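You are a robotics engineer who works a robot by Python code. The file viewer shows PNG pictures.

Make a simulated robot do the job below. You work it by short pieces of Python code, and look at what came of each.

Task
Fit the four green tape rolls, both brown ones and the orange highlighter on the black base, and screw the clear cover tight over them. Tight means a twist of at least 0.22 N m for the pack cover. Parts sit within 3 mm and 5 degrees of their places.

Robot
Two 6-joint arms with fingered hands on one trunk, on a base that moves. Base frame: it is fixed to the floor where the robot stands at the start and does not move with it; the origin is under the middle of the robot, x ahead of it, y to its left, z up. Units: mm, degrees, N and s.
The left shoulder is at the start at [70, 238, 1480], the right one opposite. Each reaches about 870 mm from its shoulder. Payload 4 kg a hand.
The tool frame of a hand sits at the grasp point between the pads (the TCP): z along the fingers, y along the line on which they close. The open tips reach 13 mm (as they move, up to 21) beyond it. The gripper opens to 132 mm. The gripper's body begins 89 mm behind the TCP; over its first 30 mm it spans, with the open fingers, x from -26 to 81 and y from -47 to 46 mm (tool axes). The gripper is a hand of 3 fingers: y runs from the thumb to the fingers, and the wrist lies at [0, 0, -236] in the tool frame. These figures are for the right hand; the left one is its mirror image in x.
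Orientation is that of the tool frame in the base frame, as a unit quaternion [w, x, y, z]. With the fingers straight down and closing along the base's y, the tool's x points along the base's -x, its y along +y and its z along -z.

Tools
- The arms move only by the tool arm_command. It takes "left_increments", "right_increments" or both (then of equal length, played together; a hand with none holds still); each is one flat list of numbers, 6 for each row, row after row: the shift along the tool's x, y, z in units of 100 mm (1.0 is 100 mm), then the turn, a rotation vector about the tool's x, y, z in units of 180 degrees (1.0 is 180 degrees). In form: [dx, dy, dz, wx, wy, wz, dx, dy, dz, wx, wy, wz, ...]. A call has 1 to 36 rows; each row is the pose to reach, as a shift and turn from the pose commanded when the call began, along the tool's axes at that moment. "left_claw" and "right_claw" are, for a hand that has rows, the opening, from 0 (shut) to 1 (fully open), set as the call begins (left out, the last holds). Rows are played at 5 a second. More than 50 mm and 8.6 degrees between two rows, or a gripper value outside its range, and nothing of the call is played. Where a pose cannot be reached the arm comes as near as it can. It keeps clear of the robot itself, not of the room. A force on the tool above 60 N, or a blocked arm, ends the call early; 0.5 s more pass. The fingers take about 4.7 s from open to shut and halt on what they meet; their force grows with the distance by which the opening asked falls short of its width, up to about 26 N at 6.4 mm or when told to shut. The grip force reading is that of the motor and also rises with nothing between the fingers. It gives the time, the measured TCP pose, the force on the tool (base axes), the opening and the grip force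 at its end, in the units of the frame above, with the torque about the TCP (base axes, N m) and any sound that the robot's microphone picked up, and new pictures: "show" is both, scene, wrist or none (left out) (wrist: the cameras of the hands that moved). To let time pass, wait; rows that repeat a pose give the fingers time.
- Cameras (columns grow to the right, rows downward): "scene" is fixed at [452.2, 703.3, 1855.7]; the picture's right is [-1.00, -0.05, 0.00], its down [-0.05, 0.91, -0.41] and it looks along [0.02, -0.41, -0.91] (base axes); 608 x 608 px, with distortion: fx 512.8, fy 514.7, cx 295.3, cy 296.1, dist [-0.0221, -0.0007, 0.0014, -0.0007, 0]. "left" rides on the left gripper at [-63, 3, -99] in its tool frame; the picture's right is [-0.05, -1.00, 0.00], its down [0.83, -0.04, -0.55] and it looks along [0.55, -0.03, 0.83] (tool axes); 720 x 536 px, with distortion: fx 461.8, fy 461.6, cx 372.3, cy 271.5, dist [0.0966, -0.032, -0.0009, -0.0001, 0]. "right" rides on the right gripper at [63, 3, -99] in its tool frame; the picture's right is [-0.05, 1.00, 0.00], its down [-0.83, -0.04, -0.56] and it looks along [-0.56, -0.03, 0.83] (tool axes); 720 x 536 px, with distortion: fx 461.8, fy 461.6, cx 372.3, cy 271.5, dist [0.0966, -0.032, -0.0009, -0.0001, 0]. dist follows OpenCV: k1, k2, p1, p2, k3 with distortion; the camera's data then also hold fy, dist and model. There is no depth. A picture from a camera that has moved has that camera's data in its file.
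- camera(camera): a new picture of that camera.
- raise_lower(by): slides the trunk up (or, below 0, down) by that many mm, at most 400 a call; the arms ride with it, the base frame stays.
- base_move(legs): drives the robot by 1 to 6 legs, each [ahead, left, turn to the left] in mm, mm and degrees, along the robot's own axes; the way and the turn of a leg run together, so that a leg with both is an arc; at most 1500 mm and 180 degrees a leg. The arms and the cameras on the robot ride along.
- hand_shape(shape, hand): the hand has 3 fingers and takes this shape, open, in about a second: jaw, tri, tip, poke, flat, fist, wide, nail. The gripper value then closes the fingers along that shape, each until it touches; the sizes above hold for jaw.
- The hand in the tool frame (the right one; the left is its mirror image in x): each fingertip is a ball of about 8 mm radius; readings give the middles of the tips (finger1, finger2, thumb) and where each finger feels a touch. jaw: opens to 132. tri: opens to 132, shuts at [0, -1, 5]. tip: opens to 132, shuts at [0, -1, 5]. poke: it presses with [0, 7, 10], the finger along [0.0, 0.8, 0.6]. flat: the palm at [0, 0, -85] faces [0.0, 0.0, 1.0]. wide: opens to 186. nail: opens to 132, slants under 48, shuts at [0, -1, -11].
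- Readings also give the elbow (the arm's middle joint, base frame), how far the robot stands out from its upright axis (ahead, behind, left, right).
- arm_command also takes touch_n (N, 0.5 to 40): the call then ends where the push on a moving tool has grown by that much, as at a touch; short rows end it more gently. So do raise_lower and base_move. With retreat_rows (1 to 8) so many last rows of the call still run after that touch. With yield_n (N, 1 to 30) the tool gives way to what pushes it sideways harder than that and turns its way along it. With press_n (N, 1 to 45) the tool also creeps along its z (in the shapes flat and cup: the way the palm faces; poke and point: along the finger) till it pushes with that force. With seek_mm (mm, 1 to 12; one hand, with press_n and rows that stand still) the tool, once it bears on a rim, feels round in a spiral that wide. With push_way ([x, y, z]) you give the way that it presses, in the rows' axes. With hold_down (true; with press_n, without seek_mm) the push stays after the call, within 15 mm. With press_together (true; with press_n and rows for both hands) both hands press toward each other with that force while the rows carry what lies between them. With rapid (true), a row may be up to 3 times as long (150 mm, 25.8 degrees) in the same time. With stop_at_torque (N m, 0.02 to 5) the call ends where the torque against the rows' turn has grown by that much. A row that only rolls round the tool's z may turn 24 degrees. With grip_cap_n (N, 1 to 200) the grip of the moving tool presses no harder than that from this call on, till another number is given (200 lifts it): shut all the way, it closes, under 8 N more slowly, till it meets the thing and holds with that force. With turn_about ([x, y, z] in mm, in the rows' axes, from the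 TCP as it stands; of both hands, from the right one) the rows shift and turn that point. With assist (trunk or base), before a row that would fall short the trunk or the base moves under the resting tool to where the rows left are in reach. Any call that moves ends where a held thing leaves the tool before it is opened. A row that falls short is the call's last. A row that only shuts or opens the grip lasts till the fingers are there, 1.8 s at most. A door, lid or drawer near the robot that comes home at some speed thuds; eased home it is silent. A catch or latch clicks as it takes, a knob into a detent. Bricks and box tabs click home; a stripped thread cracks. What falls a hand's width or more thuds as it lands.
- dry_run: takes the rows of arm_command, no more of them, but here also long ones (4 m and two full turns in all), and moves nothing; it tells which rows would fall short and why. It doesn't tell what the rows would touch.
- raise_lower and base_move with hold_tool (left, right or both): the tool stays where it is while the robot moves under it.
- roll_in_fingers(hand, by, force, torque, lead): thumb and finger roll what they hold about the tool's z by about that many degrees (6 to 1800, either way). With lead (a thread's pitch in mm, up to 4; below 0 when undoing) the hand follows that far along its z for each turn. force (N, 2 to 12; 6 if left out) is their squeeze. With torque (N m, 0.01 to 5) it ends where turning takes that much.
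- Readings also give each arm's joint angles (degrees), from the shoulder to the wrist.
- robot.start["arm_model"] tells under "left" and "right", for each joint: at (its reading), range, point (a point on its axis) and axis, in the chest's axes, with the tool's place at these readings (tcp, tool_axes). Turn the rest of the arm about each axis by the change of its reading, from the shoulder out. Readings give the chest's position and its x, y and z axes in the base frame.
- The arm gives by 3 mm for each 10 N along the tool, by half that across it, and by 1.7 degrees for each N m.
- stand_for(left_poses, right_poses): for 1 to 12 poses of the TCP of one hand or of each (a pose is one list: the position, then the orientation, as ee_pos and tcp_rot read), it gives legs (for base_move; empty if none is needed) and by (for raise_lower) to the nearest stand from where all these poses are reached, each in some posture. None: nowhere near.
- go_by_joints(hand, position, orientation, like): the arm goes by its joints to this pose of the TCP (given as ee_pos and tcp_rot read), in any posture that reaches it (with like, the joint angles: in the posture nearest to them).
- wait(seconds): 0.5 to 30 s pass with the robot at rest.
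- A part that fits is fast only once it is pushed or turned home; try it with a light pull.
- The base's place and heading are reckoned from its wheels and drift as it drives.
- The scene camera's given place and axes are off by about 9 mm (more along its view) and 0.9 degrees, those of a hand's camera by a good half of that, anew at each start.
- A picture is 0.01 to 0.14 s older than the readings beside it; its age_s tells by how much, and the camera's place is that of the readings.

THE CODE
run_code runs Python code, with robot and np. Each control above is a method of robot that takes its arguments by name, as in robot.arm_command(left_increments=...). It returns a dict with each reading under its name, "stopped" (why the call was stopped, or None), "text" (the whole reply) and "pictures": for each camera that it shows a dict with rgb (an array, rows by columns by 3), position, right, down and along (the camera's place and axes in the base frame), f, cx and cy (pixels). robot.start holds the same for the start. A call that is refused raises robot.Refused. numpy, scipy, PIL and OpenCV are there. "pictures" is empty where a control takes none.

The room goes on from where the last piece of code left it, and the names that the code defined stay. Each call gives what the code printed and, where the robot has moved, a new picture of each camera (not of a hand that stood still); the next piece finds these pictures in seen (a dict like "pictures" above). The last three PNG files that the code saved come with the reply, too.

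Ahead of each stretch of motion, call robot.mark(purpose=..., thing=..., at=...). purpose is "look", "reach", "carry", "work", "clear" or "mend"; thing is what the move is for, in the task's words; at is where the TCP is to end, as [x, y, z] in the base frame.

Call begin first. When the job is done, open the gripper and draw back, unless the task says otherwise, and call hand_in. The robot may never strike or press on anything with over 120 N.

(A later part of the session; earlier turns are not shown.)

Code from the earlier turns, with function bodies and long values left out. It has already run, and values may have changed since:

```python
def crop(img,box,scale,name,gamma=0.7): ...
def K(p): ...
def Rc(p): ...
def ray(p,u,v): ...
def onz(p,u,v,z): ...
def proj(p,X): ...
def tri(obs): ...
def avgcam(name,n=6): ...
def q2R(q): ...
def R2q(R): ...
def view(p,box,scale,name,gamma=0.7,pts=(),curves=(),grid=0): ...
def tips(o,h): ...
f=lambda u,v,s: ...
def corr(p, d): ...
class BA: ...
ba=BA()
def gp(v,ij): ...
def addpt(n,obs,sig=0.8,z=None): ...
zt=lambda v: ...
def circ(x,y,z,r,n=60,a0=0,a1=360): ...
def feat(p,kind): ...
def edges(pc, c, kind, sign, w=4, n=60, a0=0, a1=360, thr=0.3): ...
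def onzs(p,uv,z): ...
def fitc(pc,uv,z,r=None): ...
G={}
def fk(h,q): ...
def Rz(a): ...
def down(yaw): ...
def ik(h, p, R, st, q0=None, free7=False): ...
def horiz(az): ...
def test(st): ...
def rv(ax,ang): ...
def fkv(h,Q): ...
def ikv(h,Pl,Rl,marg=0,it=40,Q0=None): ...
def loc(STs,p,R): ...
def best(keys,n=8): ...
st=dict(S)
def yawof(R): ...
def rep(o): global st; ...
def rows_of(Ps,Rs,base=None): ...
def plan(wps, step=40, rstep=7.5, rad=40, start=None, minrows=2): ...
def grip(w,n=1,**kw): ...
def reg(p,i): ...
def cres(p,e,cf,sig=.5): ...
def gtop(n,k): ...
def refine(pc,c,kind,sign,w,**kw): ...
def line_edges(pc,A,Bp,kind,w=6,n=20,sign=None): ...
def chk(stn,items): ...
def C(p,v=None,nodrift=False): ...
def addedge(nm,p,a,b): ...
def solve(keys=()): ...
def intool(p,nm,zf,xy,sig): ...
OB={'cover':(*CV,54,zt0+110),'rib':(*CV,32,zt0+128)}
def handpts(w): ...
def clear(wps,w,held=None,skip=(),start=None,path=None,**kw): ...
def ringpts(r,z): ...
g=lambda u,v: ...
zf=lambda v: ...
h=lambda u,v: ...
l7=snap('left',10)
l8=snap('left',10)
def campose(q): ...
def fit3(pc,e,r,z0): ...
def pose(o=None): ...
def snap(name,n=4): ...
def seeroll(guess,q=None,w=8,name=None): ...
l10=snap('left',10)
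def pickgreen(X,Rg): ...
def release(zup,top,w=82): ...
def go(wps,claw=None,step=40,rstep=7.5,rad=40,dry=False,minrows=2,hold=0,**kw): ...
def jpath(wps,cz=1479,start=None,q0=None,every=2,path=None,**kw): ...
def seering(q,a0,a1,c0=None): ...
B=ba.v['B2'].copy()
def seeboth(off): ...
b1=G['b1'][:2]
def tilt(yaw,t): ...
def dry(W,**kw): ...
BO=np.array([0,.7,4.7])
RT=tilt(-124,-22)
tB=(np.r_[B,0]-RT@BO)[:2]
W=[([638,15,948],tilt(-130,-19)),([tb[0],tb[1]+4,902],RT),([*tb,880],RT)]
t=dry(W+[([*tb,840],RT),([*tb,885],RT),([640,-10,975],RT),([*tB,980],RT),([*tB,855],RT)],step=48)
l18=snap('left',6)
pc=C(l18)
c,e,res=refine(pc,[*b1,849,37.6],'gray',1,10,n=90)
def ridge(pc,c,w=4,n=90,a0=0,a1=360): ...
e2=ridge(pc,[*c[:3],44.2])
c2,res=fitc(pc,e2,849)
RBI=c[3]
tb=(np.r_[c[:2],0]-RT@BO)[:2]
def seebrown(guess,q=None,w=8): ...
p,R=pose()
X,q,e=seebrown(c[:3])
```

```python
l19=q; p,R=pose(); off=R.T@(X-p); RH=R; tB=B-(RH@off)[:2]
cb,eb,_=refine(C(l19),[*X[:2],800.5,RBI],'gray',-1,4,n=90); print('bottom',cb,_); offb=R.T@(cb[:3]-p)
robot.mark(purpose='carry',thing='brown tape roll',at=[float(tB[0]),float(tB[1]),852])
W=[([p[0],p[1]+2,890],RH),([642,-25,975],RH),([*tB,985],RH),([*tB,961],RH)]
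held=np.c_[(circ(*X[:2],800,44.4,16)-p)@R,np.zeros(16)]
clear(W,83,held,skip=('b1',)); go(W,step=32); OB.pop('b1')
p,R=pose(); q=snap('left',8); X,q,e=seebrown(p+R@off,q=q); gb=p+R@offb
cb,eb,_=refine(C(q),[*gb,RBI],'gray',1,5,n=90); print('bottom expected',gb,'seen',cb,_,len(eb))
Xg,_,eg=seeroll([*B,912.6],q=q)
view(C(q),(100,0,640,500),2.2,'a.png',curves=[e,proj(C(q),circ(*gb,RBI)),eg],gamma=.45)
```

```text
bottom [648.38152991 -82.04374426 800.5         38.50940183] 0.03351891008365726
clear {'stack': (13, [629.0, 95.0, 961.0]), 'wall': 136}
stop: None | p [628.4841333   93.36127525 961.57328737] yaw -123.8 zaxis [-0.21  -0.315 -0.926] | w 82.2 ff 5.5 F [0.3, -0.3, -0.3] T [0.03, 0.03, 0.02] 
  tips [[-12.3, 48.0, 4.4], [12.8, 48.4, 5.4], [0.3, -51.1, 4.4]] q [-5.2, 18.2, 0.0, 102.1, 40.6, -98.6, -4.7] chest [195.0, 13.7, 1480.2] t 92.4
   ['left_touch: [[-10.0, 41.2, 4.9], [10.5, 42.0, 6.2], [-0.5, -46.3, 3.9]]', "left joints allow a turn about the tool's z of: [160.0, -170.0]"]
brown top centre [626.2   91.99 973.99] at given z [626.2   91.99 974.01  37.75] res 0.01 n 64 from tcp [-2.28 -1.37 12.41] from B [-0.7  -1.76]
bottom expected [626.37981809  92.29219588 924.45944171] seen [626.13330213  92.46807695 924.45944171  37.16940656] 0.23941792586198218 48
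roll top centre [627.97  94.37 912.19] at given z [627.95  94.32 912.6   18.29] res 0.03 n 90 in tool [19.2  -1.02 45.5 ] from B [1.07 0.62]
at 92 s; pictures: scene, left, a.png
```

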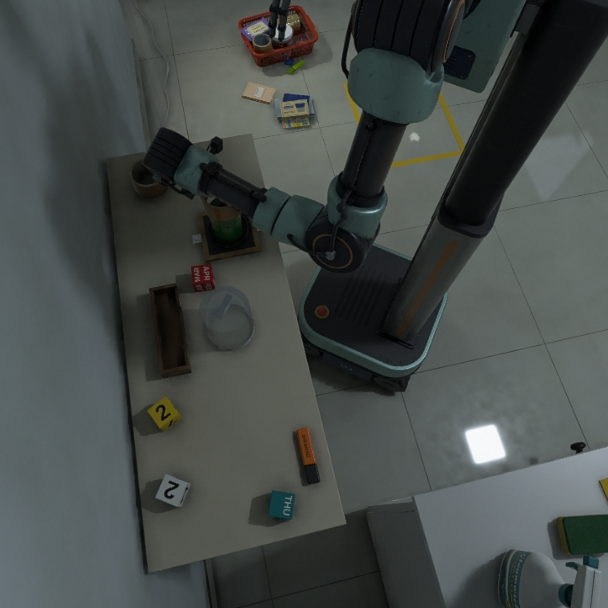

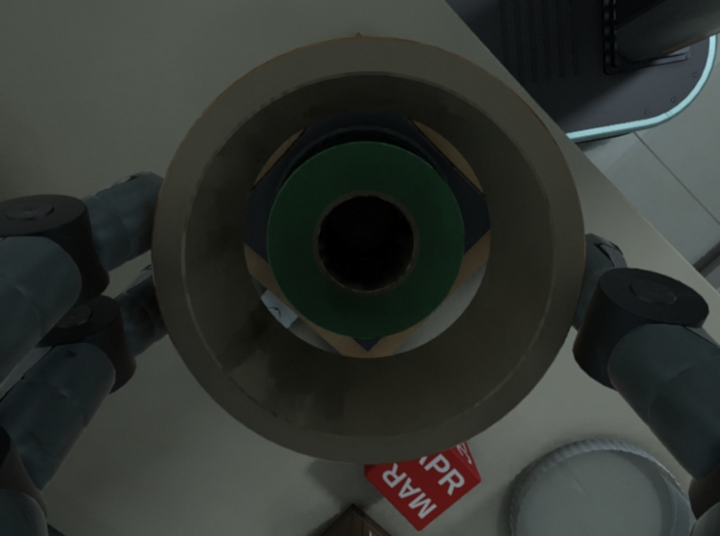

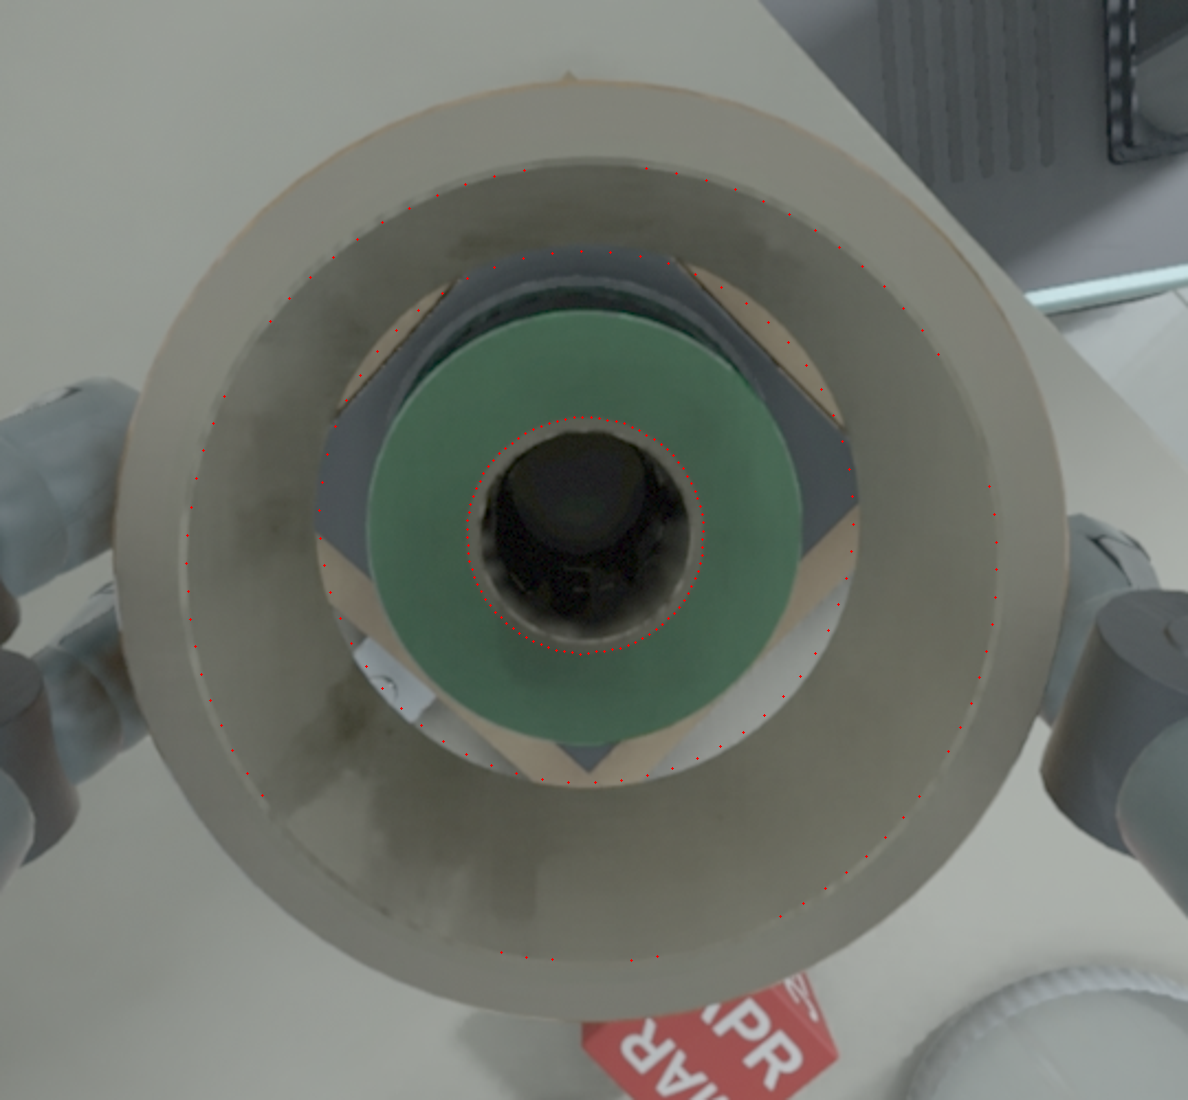

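```python
d=Xg[:2]-[.2,.3]-gb[:2]
go([([p[0]+d[0],p[1]+d[1],955],R),([p[0]+d[0],p[1]+d[1],935],R)],step=5,touch_n=2)
def relb():
    p,R=pose(); q=snap('left',6); Xg,_,eg=seeroll([*B,912.6],q=q,w=12); gb=p+R@offb
    print('brown bottom',gb.round(2),'minus green',(gb[:2]-Xg[:2]).round(2)); return p,R,Xg,gb,q
p,R,Xg,gb,q=relb(); d=(Xg[:2]-[.2,.3]-gb[:2])*.7
assert st['stopped'] is None and np.linalg.norm(d)<2.5
go([([p[0]+d[0],p[1]+d[1],925],R),([p[0]+d[0],p[1]+d[1],868],R)],step=6,touch_n=2)
p,R,Xg,gb,q=relb(); s=snap('scene',10); Xt=p+R@off
view(C(q),(60,0,680,536),2,'a.png',curves=[proj(C(q),circ(*Xt,44.4))],gamma=.45)
view(C(s),(190,180,270,265),12,'b.png',curves=[proj(C(s),circ(*gb,44.4))],gamma=.45)
```

```text
stop: None | p [630.28993348  95.68261869 933.85306232] yaw -123.7 zaxis [-0.21  -0.316 -0.925] | w 82.2 ff 6.1 F [-0.2, 0.5, -0.4] T [-0.02, -0.02, 0.04] 
  tips [[-12.3, 48.0, 4.4], [12.8, 48.4, 5.4], [0.3, -51.1, 4.4]] q [-4.8, 16.9, 0.0, 97.0, 38.9, -95.2, -8.0] chest [195.0, 14.4, 1479.0] t 94.4
   ['left_touch: [[-9.9, 42.3, 5.8], [11.0, 42.0, 6.8], [0.6, -45.8, 4.8]]', "left joints allow a turn about the tool's z of: [160.0, -180.0]"]
roll top centre [627.76  95.04 910.91] at given z [627.66  94.82 912.6   18.1 ] res 0.03 n 90 in tool [ 6.91 -1.77 21.97] from B [0.86 1.29]
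brown bottom [628.16  94.58 896.74] minus green [ 0.4  -0.46]
stop: None | p [629.72030676  97.73451738 868.44746533] yaw -123.8 zaxis [-0.211 -0.316 -0.925] | w 82.2 ff 5.8 F [0.4, -0.4, -1.3] T [0.0, -0.01, -0.01] 
  tips [[-12.3, 48.0, 4.4], [12.8, 48.4, 5.4], [0.3, -51.1, 4.4]] q [-3.0, 13.8, 0.0, 83.6, 35.6, -86.2, -15.4] chest [195.0, 14.5, 1479.0] t 97.8
   ['left_touch: [[-10.4, 41.5, 4.7], [10.5, 42.6, 6.5], [-0.7, -45.7, 3.8]]', "left joints allow a turn about the tool's z of: [150.0, -180.0]"]
roll top centre [627.5   95.62 910.75] at given z [627.28  95.17 912.6   17.81] res 0.01 n 90 in tool [-18.83  -0.64 -38.  ] from B [0.6  1.87]
brown bottom [627.59  96.63 831.34] minus green [0.09 1.01]
at 98 s; pictures: scene, left, a.png, b.png
```

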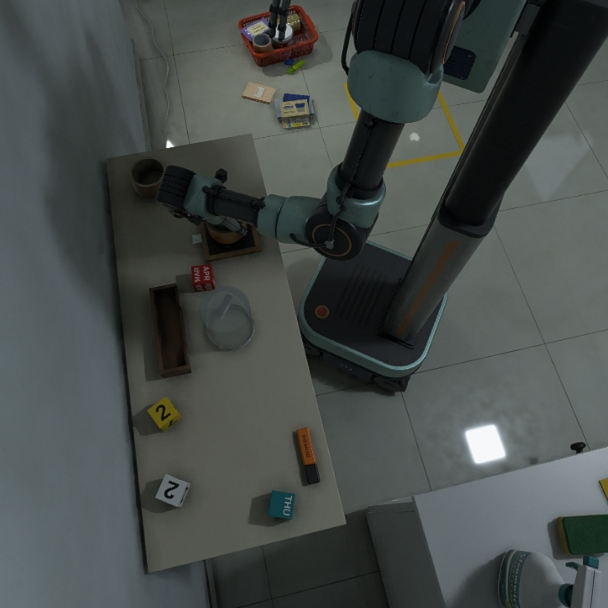

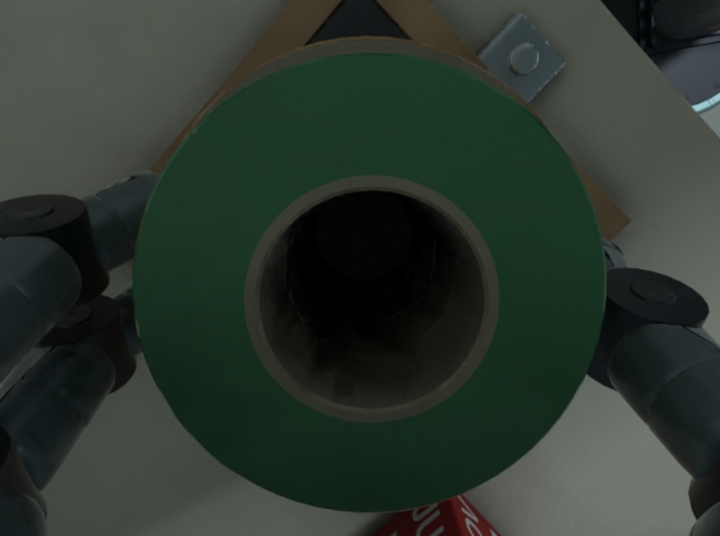

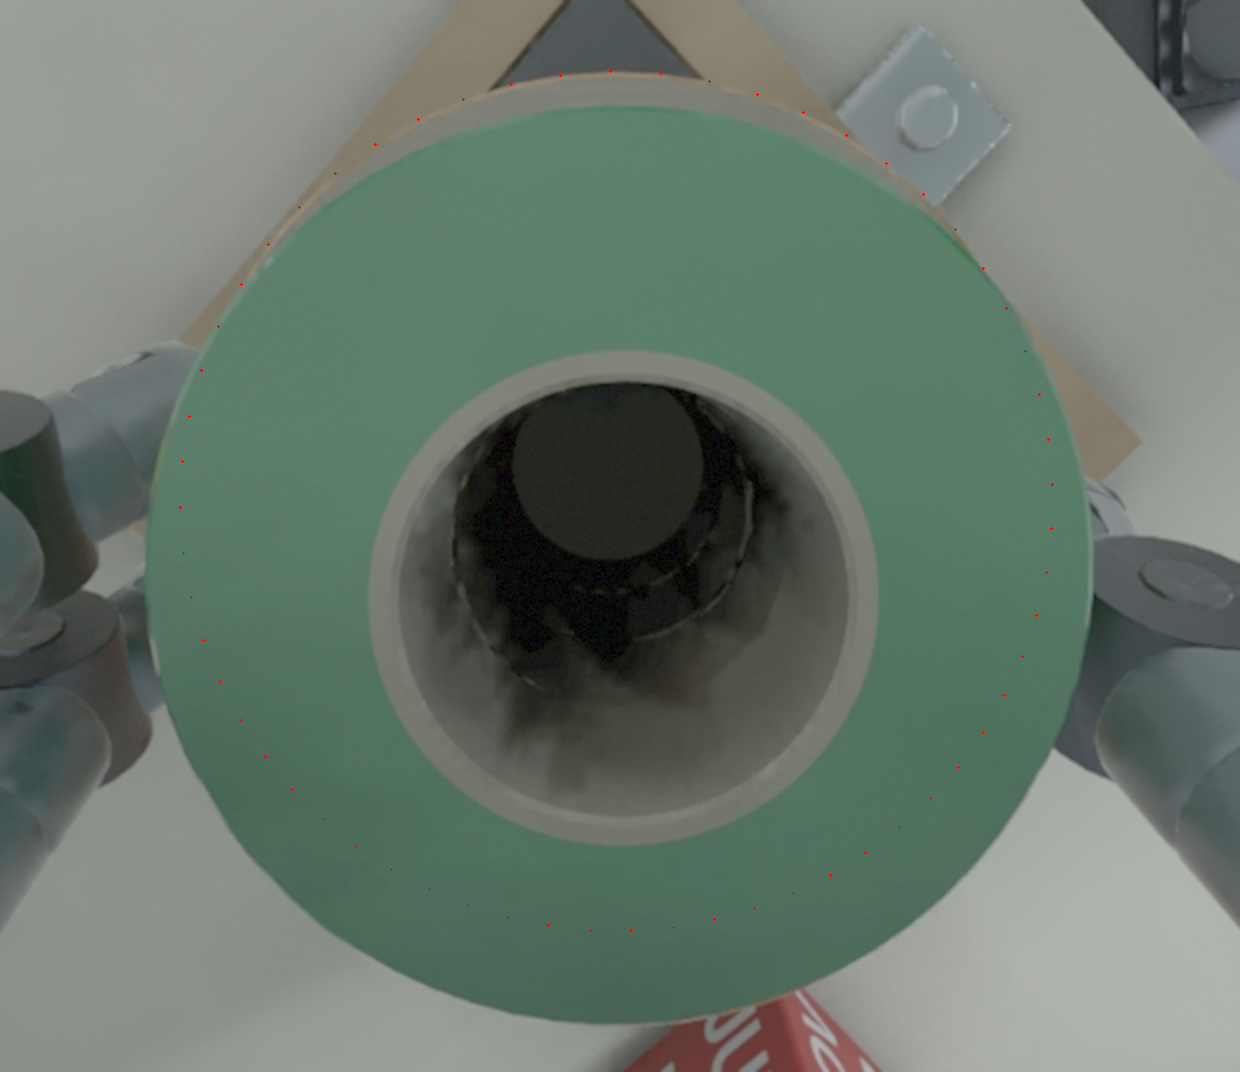

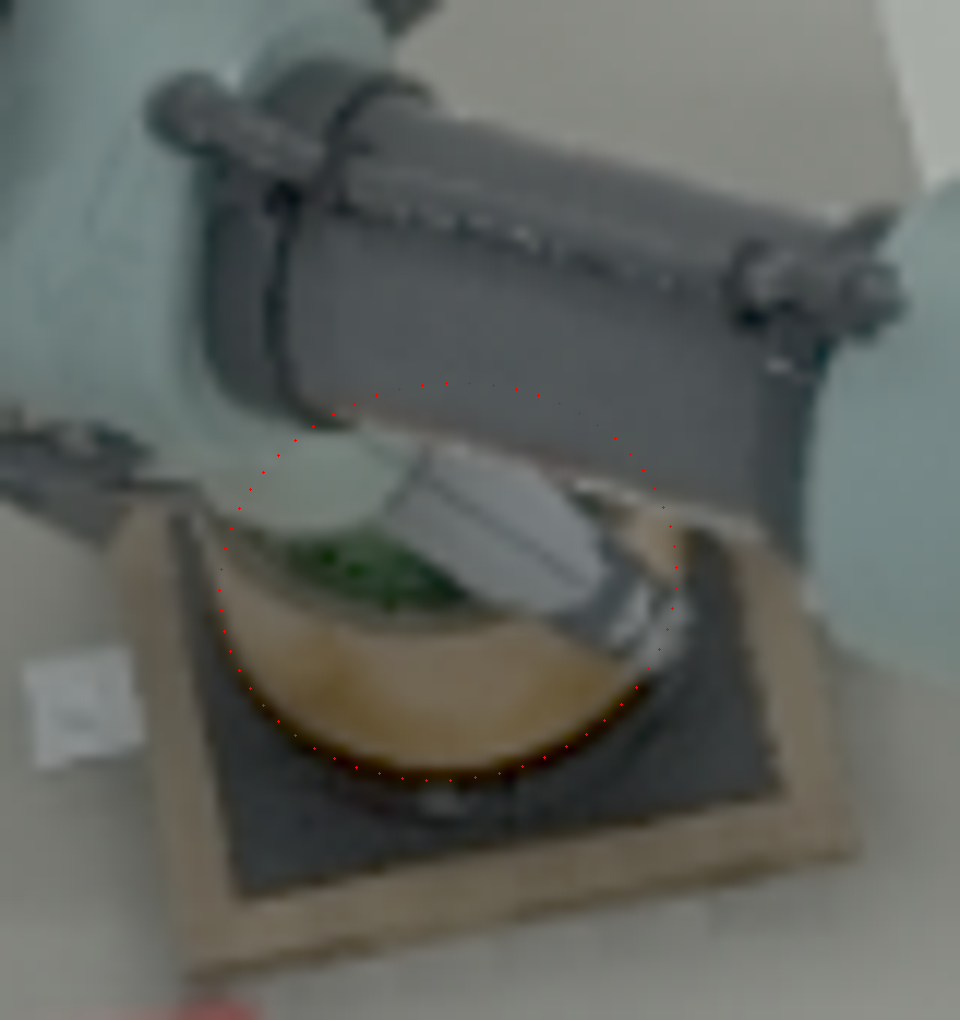

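```python
df=onz(C(q),630,219.5,ba.v['zf'][0])[:2]-ba.v['f4']; print('frame corner shift',df)
d=((Xg[:2]-[.2,.3])+(B+df))/2-gb[:2]; print(d); assert np.linalg.norm(d)<3
d=d*.85
go([([p[0]+d[0],p[1]+d[1],864.5],R),([p[0]+d[0],p[1]+d[1],848],R)],step=3,touch_n=2)
p,R,Xg,gb,q=relb()
```

```text
frame corner shift [-32.8376457 127.5570291]
[-16.90746731  61.6874429 ]
Traceback (most recent call last):
  File "code56", line 2, in <module>
    d=((Xg[:2]-[.2,.3])+(B+df))/2-gb[:2]; print(d); assert np.linalg.norm(d)<3
                                                           ^^^^^^^^^^^^^^^^^^^
AssertionError
at 98 s; pictures: none, as the robot has not moved
```

```python
zf0=ba.v['zf'][0]; ref=np.mean([onz(C(l10),335,349,zf0),onz(C(l7),323,410,zf0),onz(C(l8),321,438,zf0)],0)[:2]
df=onz(C(q),630,219.7,zf0)[:2]-ref; print('frame corner shift',df)
d=((Xg[:2]-[.2,.3])+(B+df))/2-gb[:2]; print(d); assert np.linalg.norm(d)<3
d=d*.85
go([([p[0]+d[0],p[1]+d[1],864.5],R),([p[0]+d[0],p[1]+d[1],848],R)],step=3,touch_n=2)
p,R,Xg,gb,q=relb()
```

```text
frame corner shift [0.91824512 1.13752955]
[-0.0295219  -1.52230687]
stop: stopped in row 9 (left hand): the force on the tool changed by as much as was asked; the commanded pose now lies on the row's line, as far along as the tool got | p [629.89058075  95.41977811 849.17580717] yaw -123.7 zaxis [-0.21  -0.315 -0.926] | w 82.1 ff 5.7 F [1.4, -0.6, -0.1] T [0.01, -0.04, -0.01] 
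  tips [[-12.3, 48.0, 4.4], [12.8, 48.4, 5.4], [-0.3, -53.2, 4.0]] q [-1.9, 12.6, 0.0, 79.0, 34.6, -83.4, -17.5] chest [194.9, 14.3, 1479.0] t 100.5
   ['left_touch: [[-9.4, 42.6, 5.2], [11.3, 42.1, 6.2], [0.6, -45.3, 3.7]]', "left joints allow a turn about the tool's z of: [150.0, -190.0]", "stopped in row 9 (left hand): the force on the tool changed by as much as was asked; the commanded pose now lies on the row's line, as far along as the tool got"]
roll top centre [627.25  94.72 910.29] at given z [626.89  93.84 912.6   17.41] res 0.01 n 90 in tool [-25.02  -1.8  -55.8 ] from B [0.35 0.96]
brown bottom [627.77  94.36 812.06] minus green [ 0.52 -0.36]
at 100 s; pictures: scene, left
```

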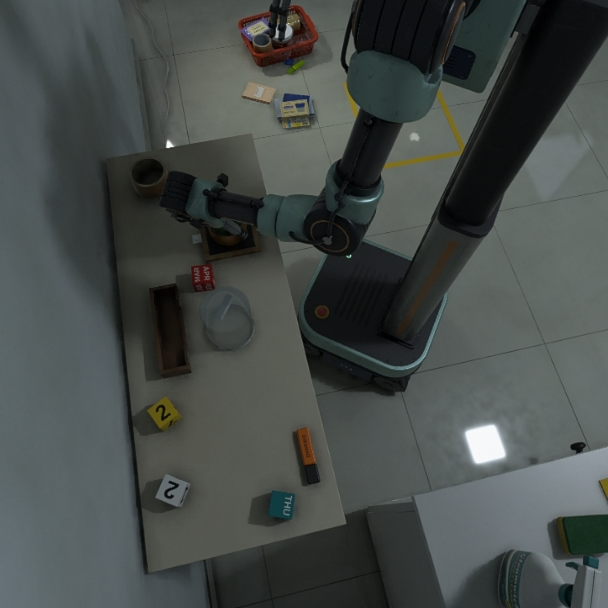

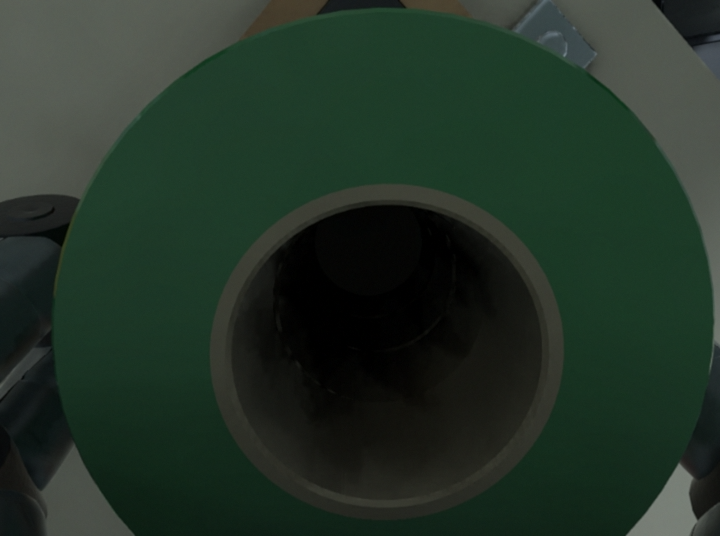

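```python
p,R=pose(); robot.mark(purpose='clear',thing='brown tape roll',at=[float(p[0]),float(p[1]),945])
grip(104); go([([p[0],p[1],945],R)],step=28)
q=snap('left',6); l20=q; Xg,_,eg=seeroll([*B,911],q=q)
view(C(q),(160,60,580,440),3,'a.png',curves=[eg,proj(C(q),circ(*Xg[:2],861,44.4))],gamma=.45)
b2=G['b2'][:2]+[.5,1]; R5=down(-145); tb=(np.r_[b2,0]-R5@BO)[:2]
OB['stack']=(*B,36,912); OB['brown']=(*B,46,863)
W=[([740,20,965],None),([*tb,968],R5)]
clear(W+[([*tb,838],R5)],104,skip=('b2',)); jpath(W,every=0)
robot.mark(purpose='reach',thing='brown tape roll',at=[float(tb[0]),float(tb[1]),838])
go(W,step=38)
rep(robot.raise_lower(by=-100))
X,q,e=seebrown([*b2,849],w=12); view(C(q),(0,0,720,536),1.5,'b.png',curves=[e],gamma=.5)
```

```text
stop: None | p [629.49896886  95.35039542 849.14084728] yaw -123.7 zaxis [-0.211 -0.316 -0.925] | w 102.1 ff 0.1 F [0.1, 0.3, 0.4] T [-0.02, -0.01, 0.03] 
  tips [[-11.6, 60.3, 4.2], [11.1, 59.0, 5.6], [0.8, -61.0, 4.3]] q [-2.0, 12.8, 0.0, 79.1, 34.8, -83.4, -17.5] chest [195.0, 14.3, 1479.0] t 101.8
   ['left_mean force: [0.11, 0.04, 0.16]', "left joints allow a turn about the tool's z of: [150.0, -190.0]"]
stop: None | p [629.41087567  94.95838931 945.73272888] yaw -123.7 zaxis [-0.208 -0.313 -0.927] | w 102.4 ff 0.1 F [0.3, 0.7, 0.2] T [-0.02, 0.02, -0.01] 
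  tips [[-11.6, 60.3, 4.2], [11.1, 59.0, 5.6], [0.4, -62.5, 4.4]] q [-5.0, 17.2, 0.0, 99.3, 39.1, -96.6, -6.5] chest [194.9, 14.4, 1479.0] t 103.4
   ["left joints allow a turn about the tool's z of: [160.0, -170.0]"]
roll top centre [627.13  94.69 912.38] at given z [627.21  94.86 911.    18.52] res 0.02 n 90 in tool [11.15 -1.77 31.47] from B [0.23 0.93]
clear {'stack': (23, [646.0, 84.0, 949.0]), 'wall': 42}
rows 8 min [  -2.   -4.   45.   -3. -102.  -30.] max [ 41.  15.  97.  36. -86.  -8.] err 0.0
stop: None | p [834.07107566 -37.51051367 967.69550727] yaw -145.0 zaxis [ 0.002  0.005 -1.   ] | w 102.4 ff 0.0 F [0.0, -0.8, 0.0] T [-0.02, 0.0, 0.02] 
  tips [[-11.6, 60.3, 4.2], [11.1, 59.0, 5.6], [0.4, -62.5, 4.4]] q [40.0, -4.6, 0.0, 46.4, -3.9, -86.5, -29.4] chest [195.1, 13.3, 1479.1] t 105.8
   ["left joints allow a turn about the tool's z of: [140.0, -200.0]"]
stop: None | p [833.64742906 -38.3373652  869.21271012] yaw -145.1 zaxis [ 0.002  0.006 -1.   ] | w 102.4 ff 0.1 F [0.1, -0.7, 0.3] T [-0.04, -0.02, 0.03] 
  tips [[-11.6, 60.3, 4.2], [11.1, 59.0, 5.6], [0.4, -62.5, 4.4]] q [40.0, -4.7, 0.0, 46.6, -3.9, -86.5, -29.4] chest [196.1, 13.1, 1380.2] t 107.5
   []
brown top centre [832.01 -38.83 850.24] at given z [832.5  -38.45 849.    38.22] res 0.05 n 71 from tcp [ -1.64  -0.5  -18.97] from B [ 205.11 -132.59]
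at 108 s; pictures: scene, right, left, a.png, b.png
```

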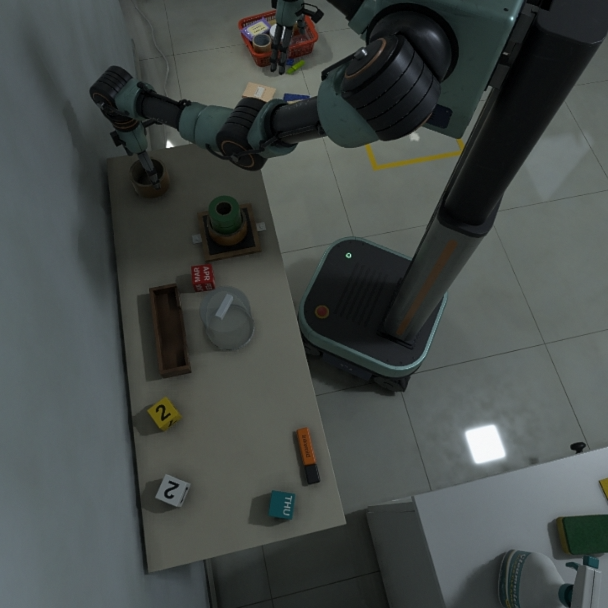

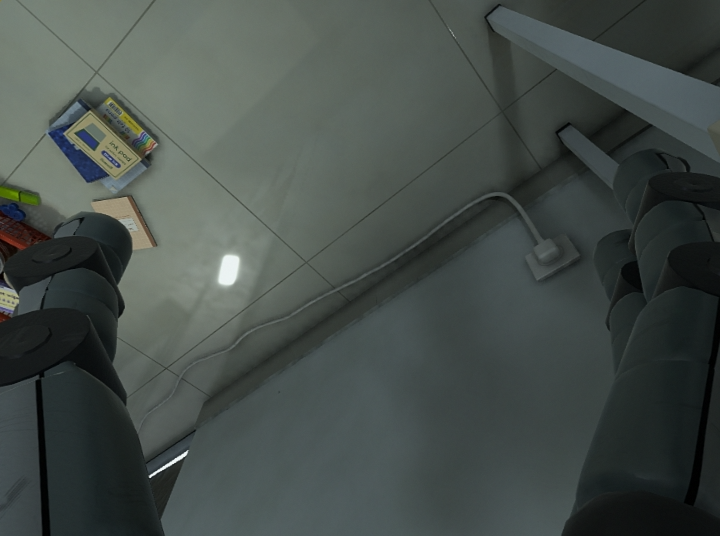

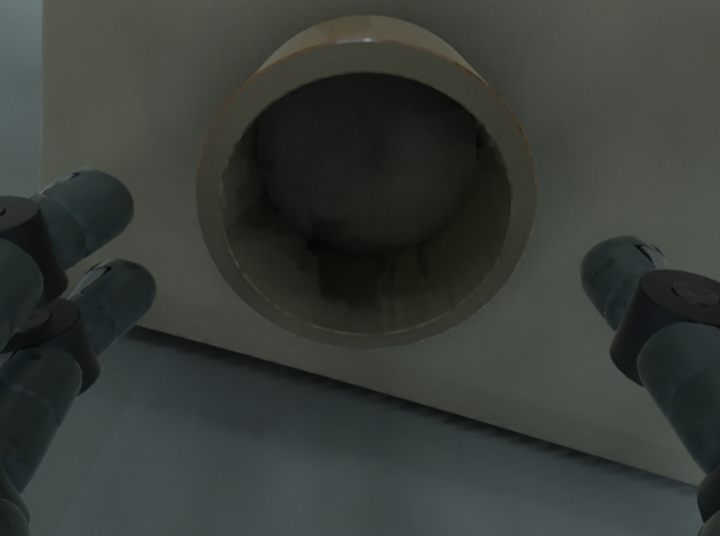

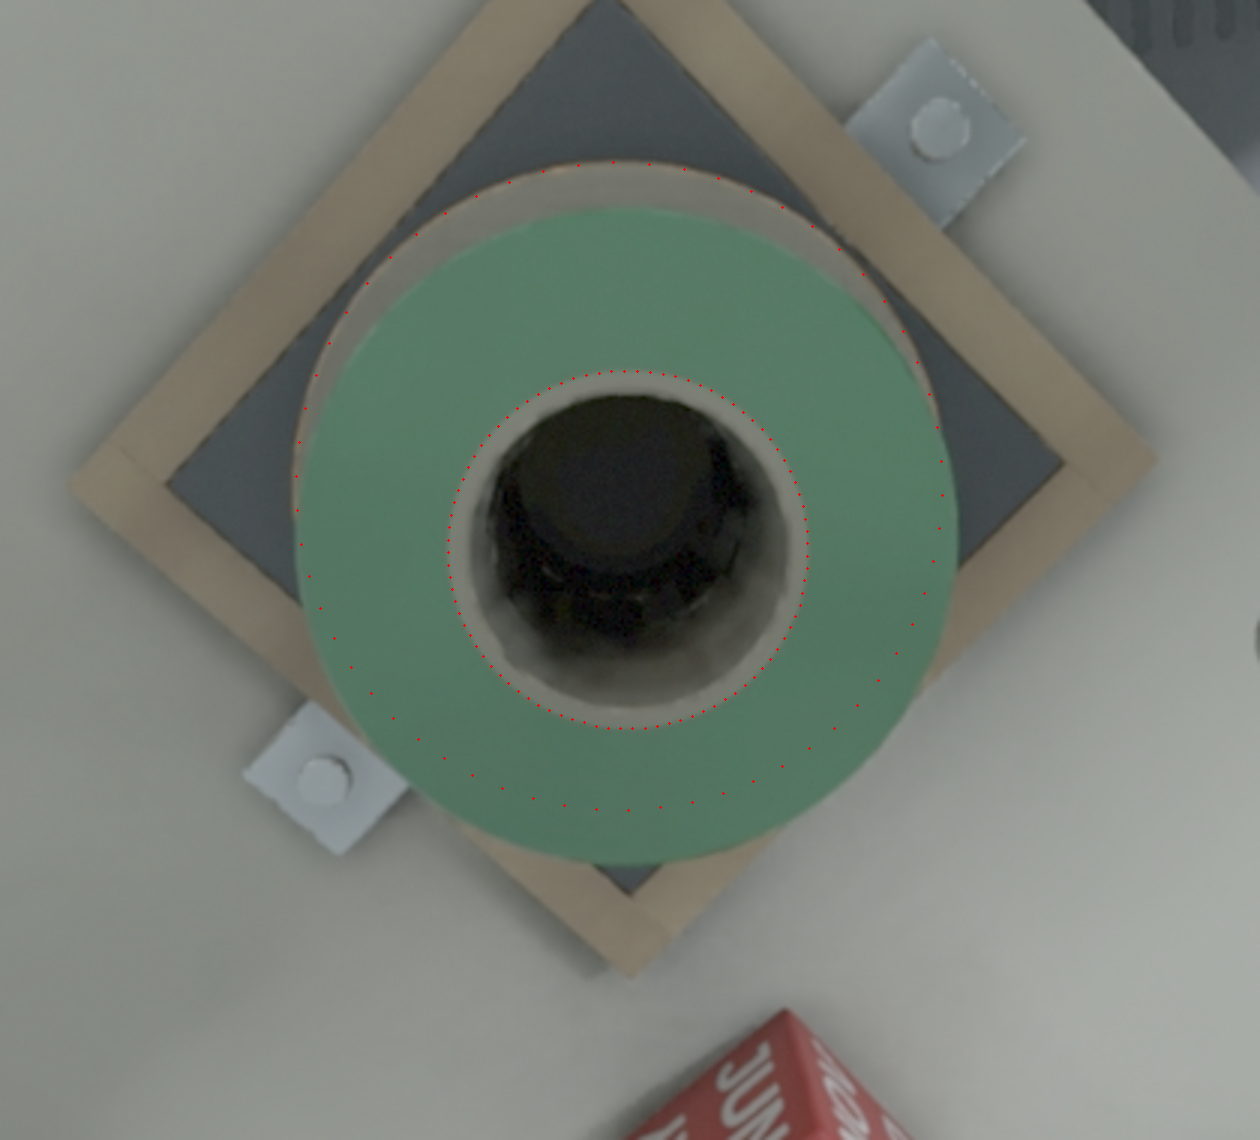

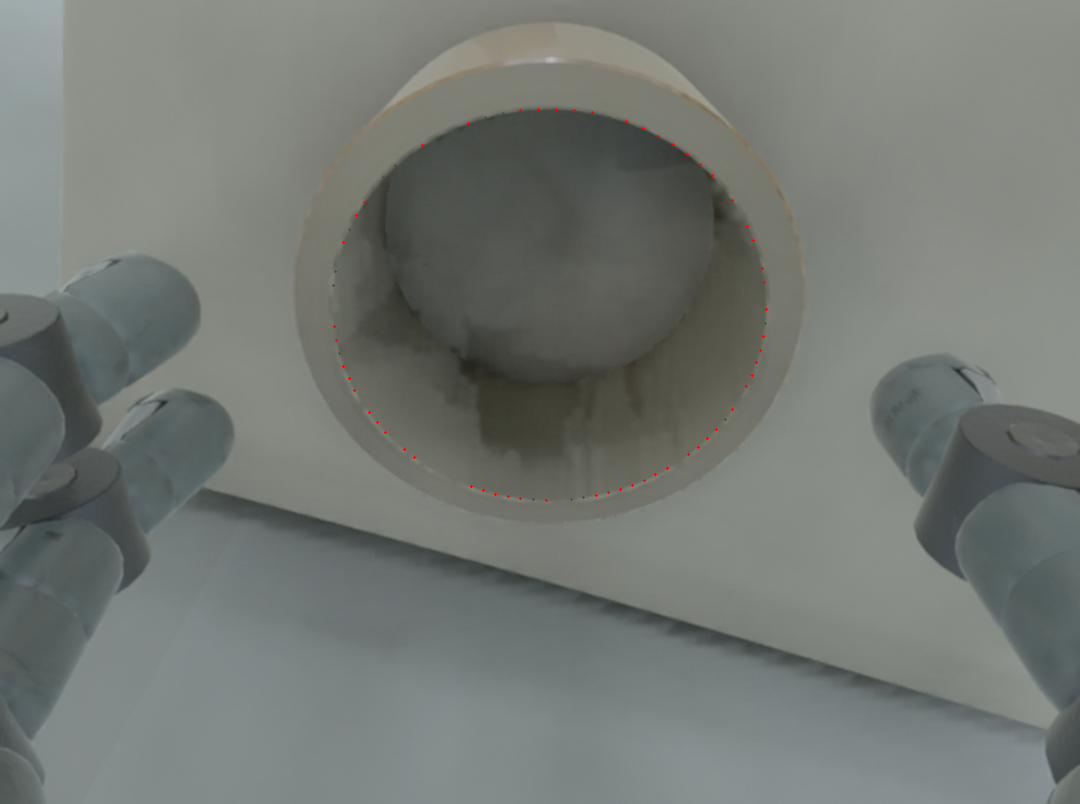

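```python
tb=(np.r_[X[:2]+[.25,.2],0]-R5@[0,0,4.7])[:2]
go([([*tb,836],R5)],step=16,claw=96)
X,q,e=seebrown([*X[:2],849.5]); p,R=pose(); assert np.linalg.norm(X[:2]-p[:2])<3.2
grip(80,grip_cap_n=6)
X,q,e=seebrown([*X[:2],849.5]); l21=q; p,R=pose(); off=R.T@(X-p); offb=R.T@(X-[0,0,49]-p); RH=R
view(C(q),(0,0,720,536),1.5,'a.png',curves=[e,proj(C(q),circ(*(p+R@offb),RBI))],gamma=.5)
```

```text
stop: None | p [832.01723806 -38.49260092 833.9102162 ] yaw -145.0 zaxis [ 0.001 -0.003 -1.   ] | w 94.7 ff 0.1 F [0.6, -1.0, 0.6] T [0.03, -0.02, 0.03] 
  tips [[-11.5, 56.4, 4.1], [11.8, 56.2, 4.8], [-0.4, -56.8, 5.4]] q [41.9, -4.3, 0.0, 37.0, -3.2, -78.7, -29.1] chest [196.3, 12.9, 1380.2] t 108.8
   ["left joints allow a turn about the tool's z of: [140.0, -200.0]"]
brown top centre [832.04 -39.07 849.02] at given z [831.74 -39.29 849.5   37.52] res 0.01 n 70 from tcp [ 0.02 -0.58 15.11] from B [ 205.14 -132.83]
stop: None | p [831.89733174 -38.72231594 833.78867448] yaw -145.0 zaxis [ 0.    -0.003 -1.   ] | w 83.1 ff 6.2 F [0.0, -0.7, -0.9] T [0.0, -0.01, 0.02] 
  tips [[-12.3, 48.6, 5.0], [11.4, 48.0, 5.5], [0.1, -52.1, 3.5]] q [41.9, -4.3, 0.0, 37.0, -3.2, -78.7, -29.1] chest [196.4, 12.9, 1380.2] t 110.0
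   ['left_mean force: [0.27, -0.04, 0.15]', 'left_touch: [[-10.2, 43.0, 5.0], [9.9, 41.7, 4.7], [0.0, -45.4, 3.9]]', "left joints allow a turn about the tool's z of: [140.0, -200.0]"]
brown top centre [831.21 -38.23 848.62] at given z [830.66 -38.64 849.5   37.33] res 0.02 n 66 from tcp [-0.69  0.49 14.83] from B [ 204.31 -131.98]
at 110 s; pictures: scene, left, a.png
```

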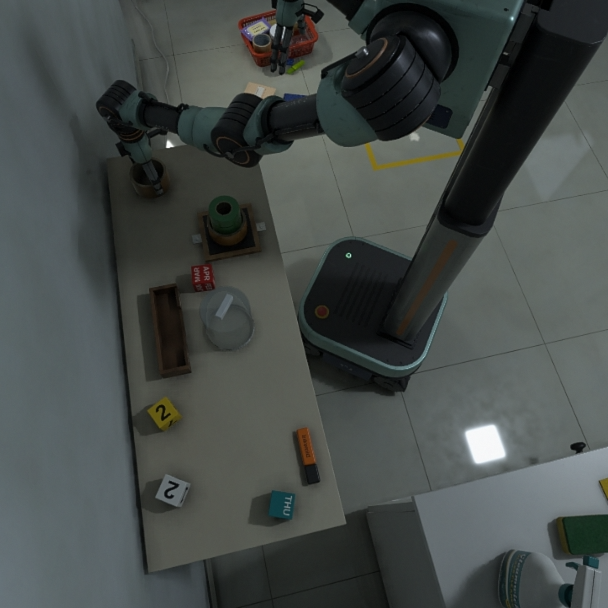

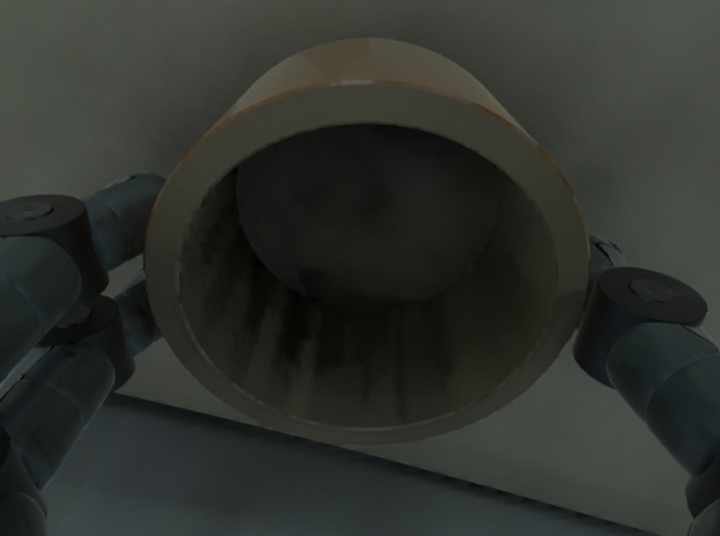

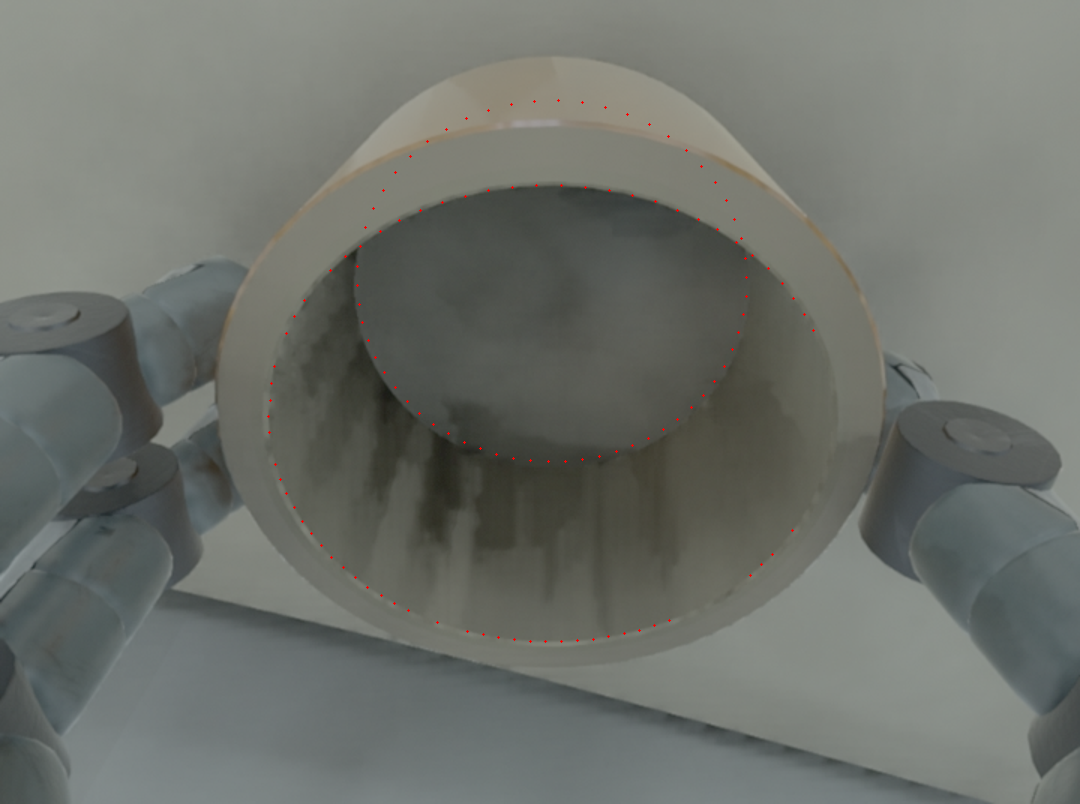

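```python
B=np.array([627.2,94.2]); tB=B-(RH@off)[:2]
robot.mark(purpose='carry',thing='brown tape roll',at=[float(tB[0]),float(tB[1]),895])
rep(robot.raise_lower(by=100))
go([([730,28,975],RH),([*tB,978],RH),([*tB,955],RH)],step=34); OB.pop('b2')
def relb():
    p,R=pose(); q=snap('left',6); Xg,_,eg=seeroll([*B,911.6],q=q,w=12); gb=p+R@offb
    Xb,_,_=seebrown(p+R@off,q=q,w=4); print('brown bottom',gb.round(2),'minus green',(gb[:2]-Xg[:2]).round(2)); return p,R,Xg,gb,q
p,R,Xg,gb,q=relb()
view(C(q),(60,0,680,536),2,'a.png',curves=[proj(C(q),circ(*gb,RBI)),proj(C(q),circ(*Xg,18.3)),proj(C(q),circ(*Xg[:2],861,44.4))],gamma=.45)
```

```text
stop: None | p [832.68459454 -39.85013291 933.51034617] yaw -145.0 zaxis [ 0.001 -0.003 -1.   ] | w 82.2 ff 5.8 F [-0.5, 0.2, -0.6] T [-0.02, 0.01, 0.0] 
  tips [[-12.3, 48.6, 5.0], [11.4, 48.0, 5.5], [0.1, -52.1, 3.5]] q [41.9, -4.3, 0.0, 36.8, -3.1, -78.6, -29.1] chest [197.5, 11.9, 1480.2] t 111.8
   ['left_touch: [[-10.2, 42.1, 5.2], [9.0, 41.8, 5.0], [0.4, -44.9, 4.5]]']
stop: None | p [626.55886279  95.42791295 957.47773118] yaw -145.0 zaxis [-0.001 -0.002 -1.   ] | w 82.2 ff 6.4 F [-0.9, 0.6, -1.0] T [0.03, 0.01, -0.01] 
  tips [[-12.3, 48.6, 5.0], [11.4, 48.0, 5.5], [0.1, -52.1, 3.5]] q [-8.2, 0.3, 0.0, 109.9, 0.5, -101.5, -32.5] chest [194.8, 13.1, 1480.5] t 114.1
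   ['left_touch: [[-9.6, 42.2, 4.5], [10.2, 42.1, 5.0], [-0.5, -45.5, 4.0]]', "left joints allow a turn about the tool's z of: [140.0, -200.0]"]
roll top centre [626.79  94.22 912.9 ] at given z [627.25  94.55 911.6   18.51] res 0.04 n 90 in tool [-0.42  1.06 44.58] from B [-0.41  0.02]
brown top centre [625.86  95.9  972.37] at given z [625.96  95.94 972.31  37.83] res 0.04 n 67 from tcp [-0.7   0.47 14.89] from B [-1.34  1.7 ]
brown bottom [625.83  95.95 923.31] minus green [-0.96  1.73]
at 114 s; pictures: scene, right, left, a.png
```

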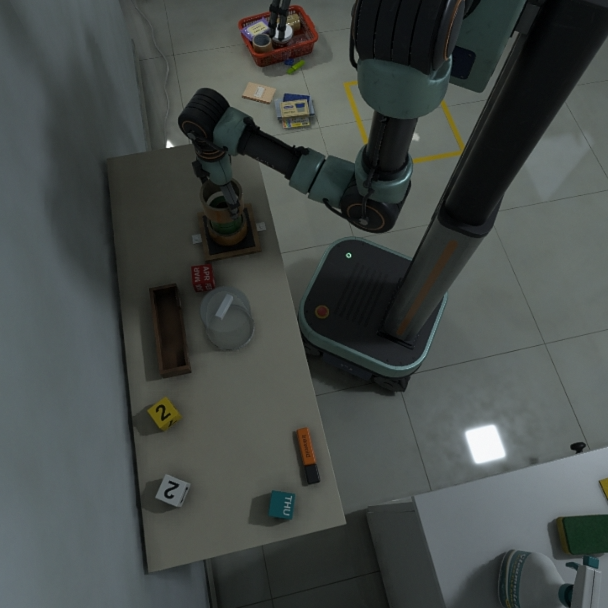

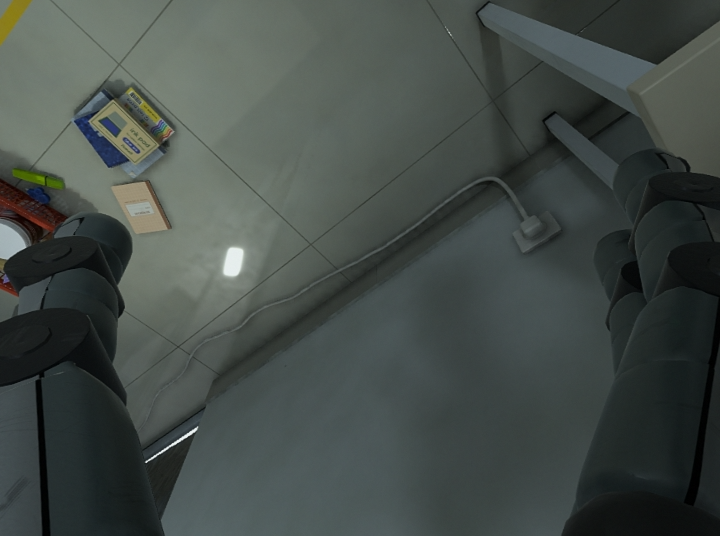

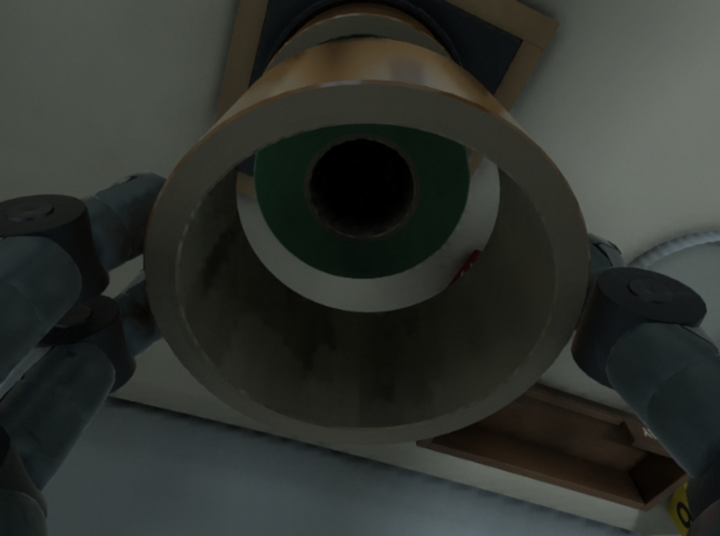

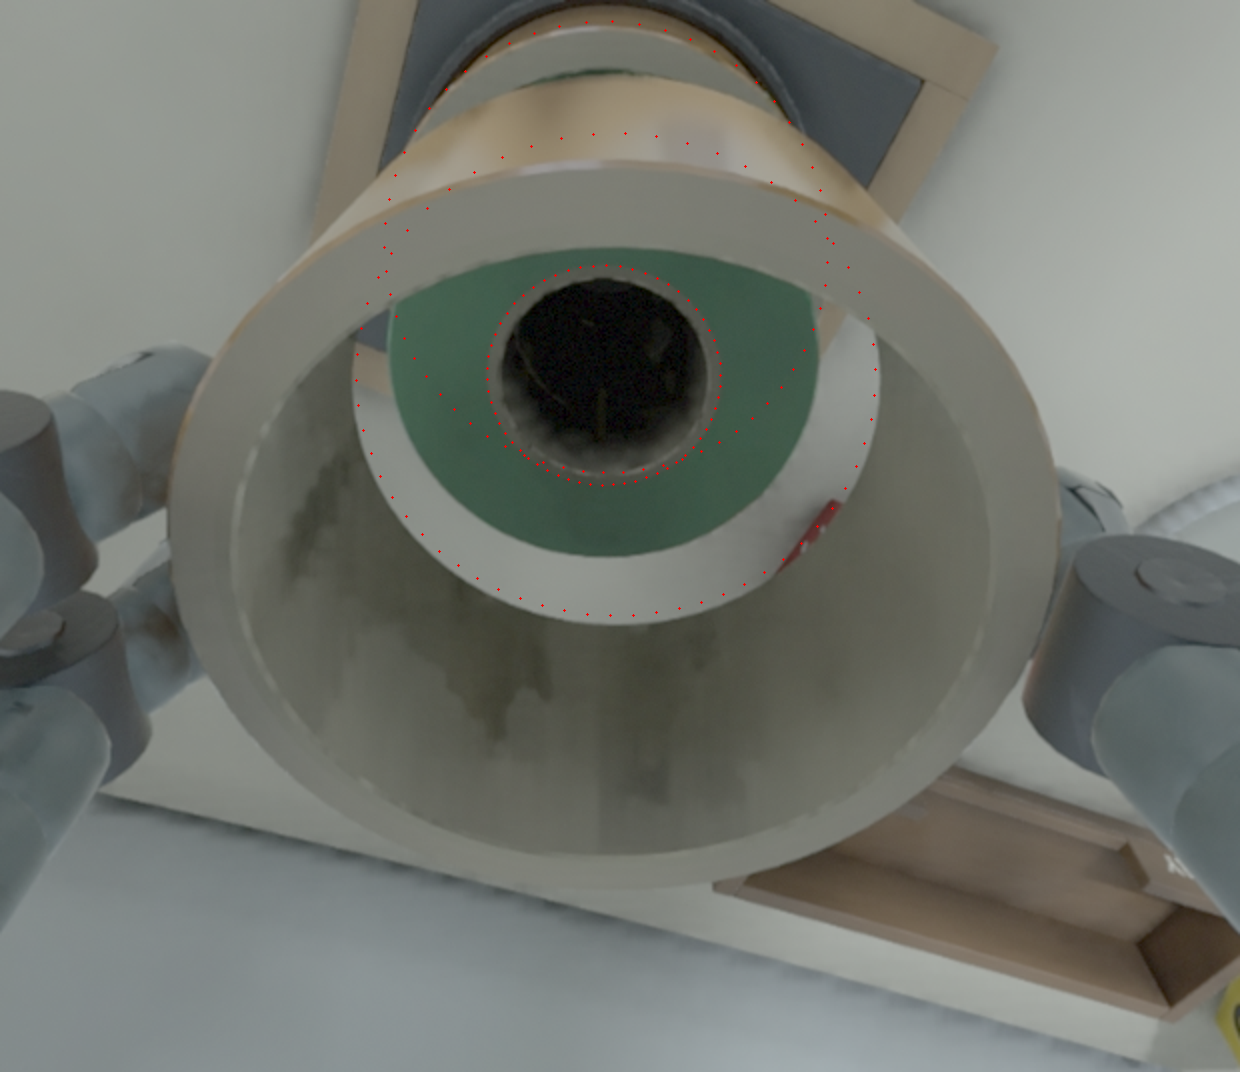

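```python
d=(Xg[:2]+[.2,.15]-gb[:2])*.9
go([([p[0]+d[0],p[1]+d[1],950],R),([p[0]+d[0],p[1]+d[1],902],R)],step=6,touch_n=2)
p,R,Xg,gb,q=relb()
c,e,_=refine(C(q),[*Xg,33.5],'green',-1,4,n=90); print(c)
view(C(q),(60,0,680,536),2,'a.png',curves=[e,proj(C(q),circ(*Xg,18.3)),proj(C(q),circ(*Xg[:2],861,44.4))],gamma=.45)
```

```text
stop: None | p [627.35934294  92.73430754 901.54184255] yaw -145.1 zaxis [ 0.001 -0.002 -1.   ] | w 82.2 ff 6.1 F [-0.5, -0.2, -1.1] T [-0.02, -0.01, 0.02] 
  tips [[-12.3, 48.6, 5.0], [11.4, 48.0, 5.5], [0.1, -52.1, 3.5]] q [-8.0, 0.1, 0.0, 99.8, 0.2, -91.6, -32.6] chest [194.3, 13.4, 1480.5] t 117.2
   ['left_touch: [[-10.5, 42.6, 4.8], [10.4, 42.1, 4.7], [-0.5, -45.0, 4.4]]', "left joints allow a turn about the tool's z of: [140.0, -200.0]"]
roll top centre [626.21  92.84 911.4 ] at given z [626.1   92.75 911.6   18.29] res 0.02 n 90 in tool [-0.89 -0.72 -9.86] from B [-0.99 -1.36]
brown top centre [626.65  93.21 916.43] at given z [626.69  93.24 916.37  37.79] res 0.02 n 83 from tcp [-0.7   0.48 14.89] from B [-0.55 -0.99]
brown bottom [626.68  93.26 867.37] minus green [0.47 0.42]
[626.17539228  92.77183025 911.40236219  33.35843291]
at 117 s; pictures: scene, left, a.png
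```

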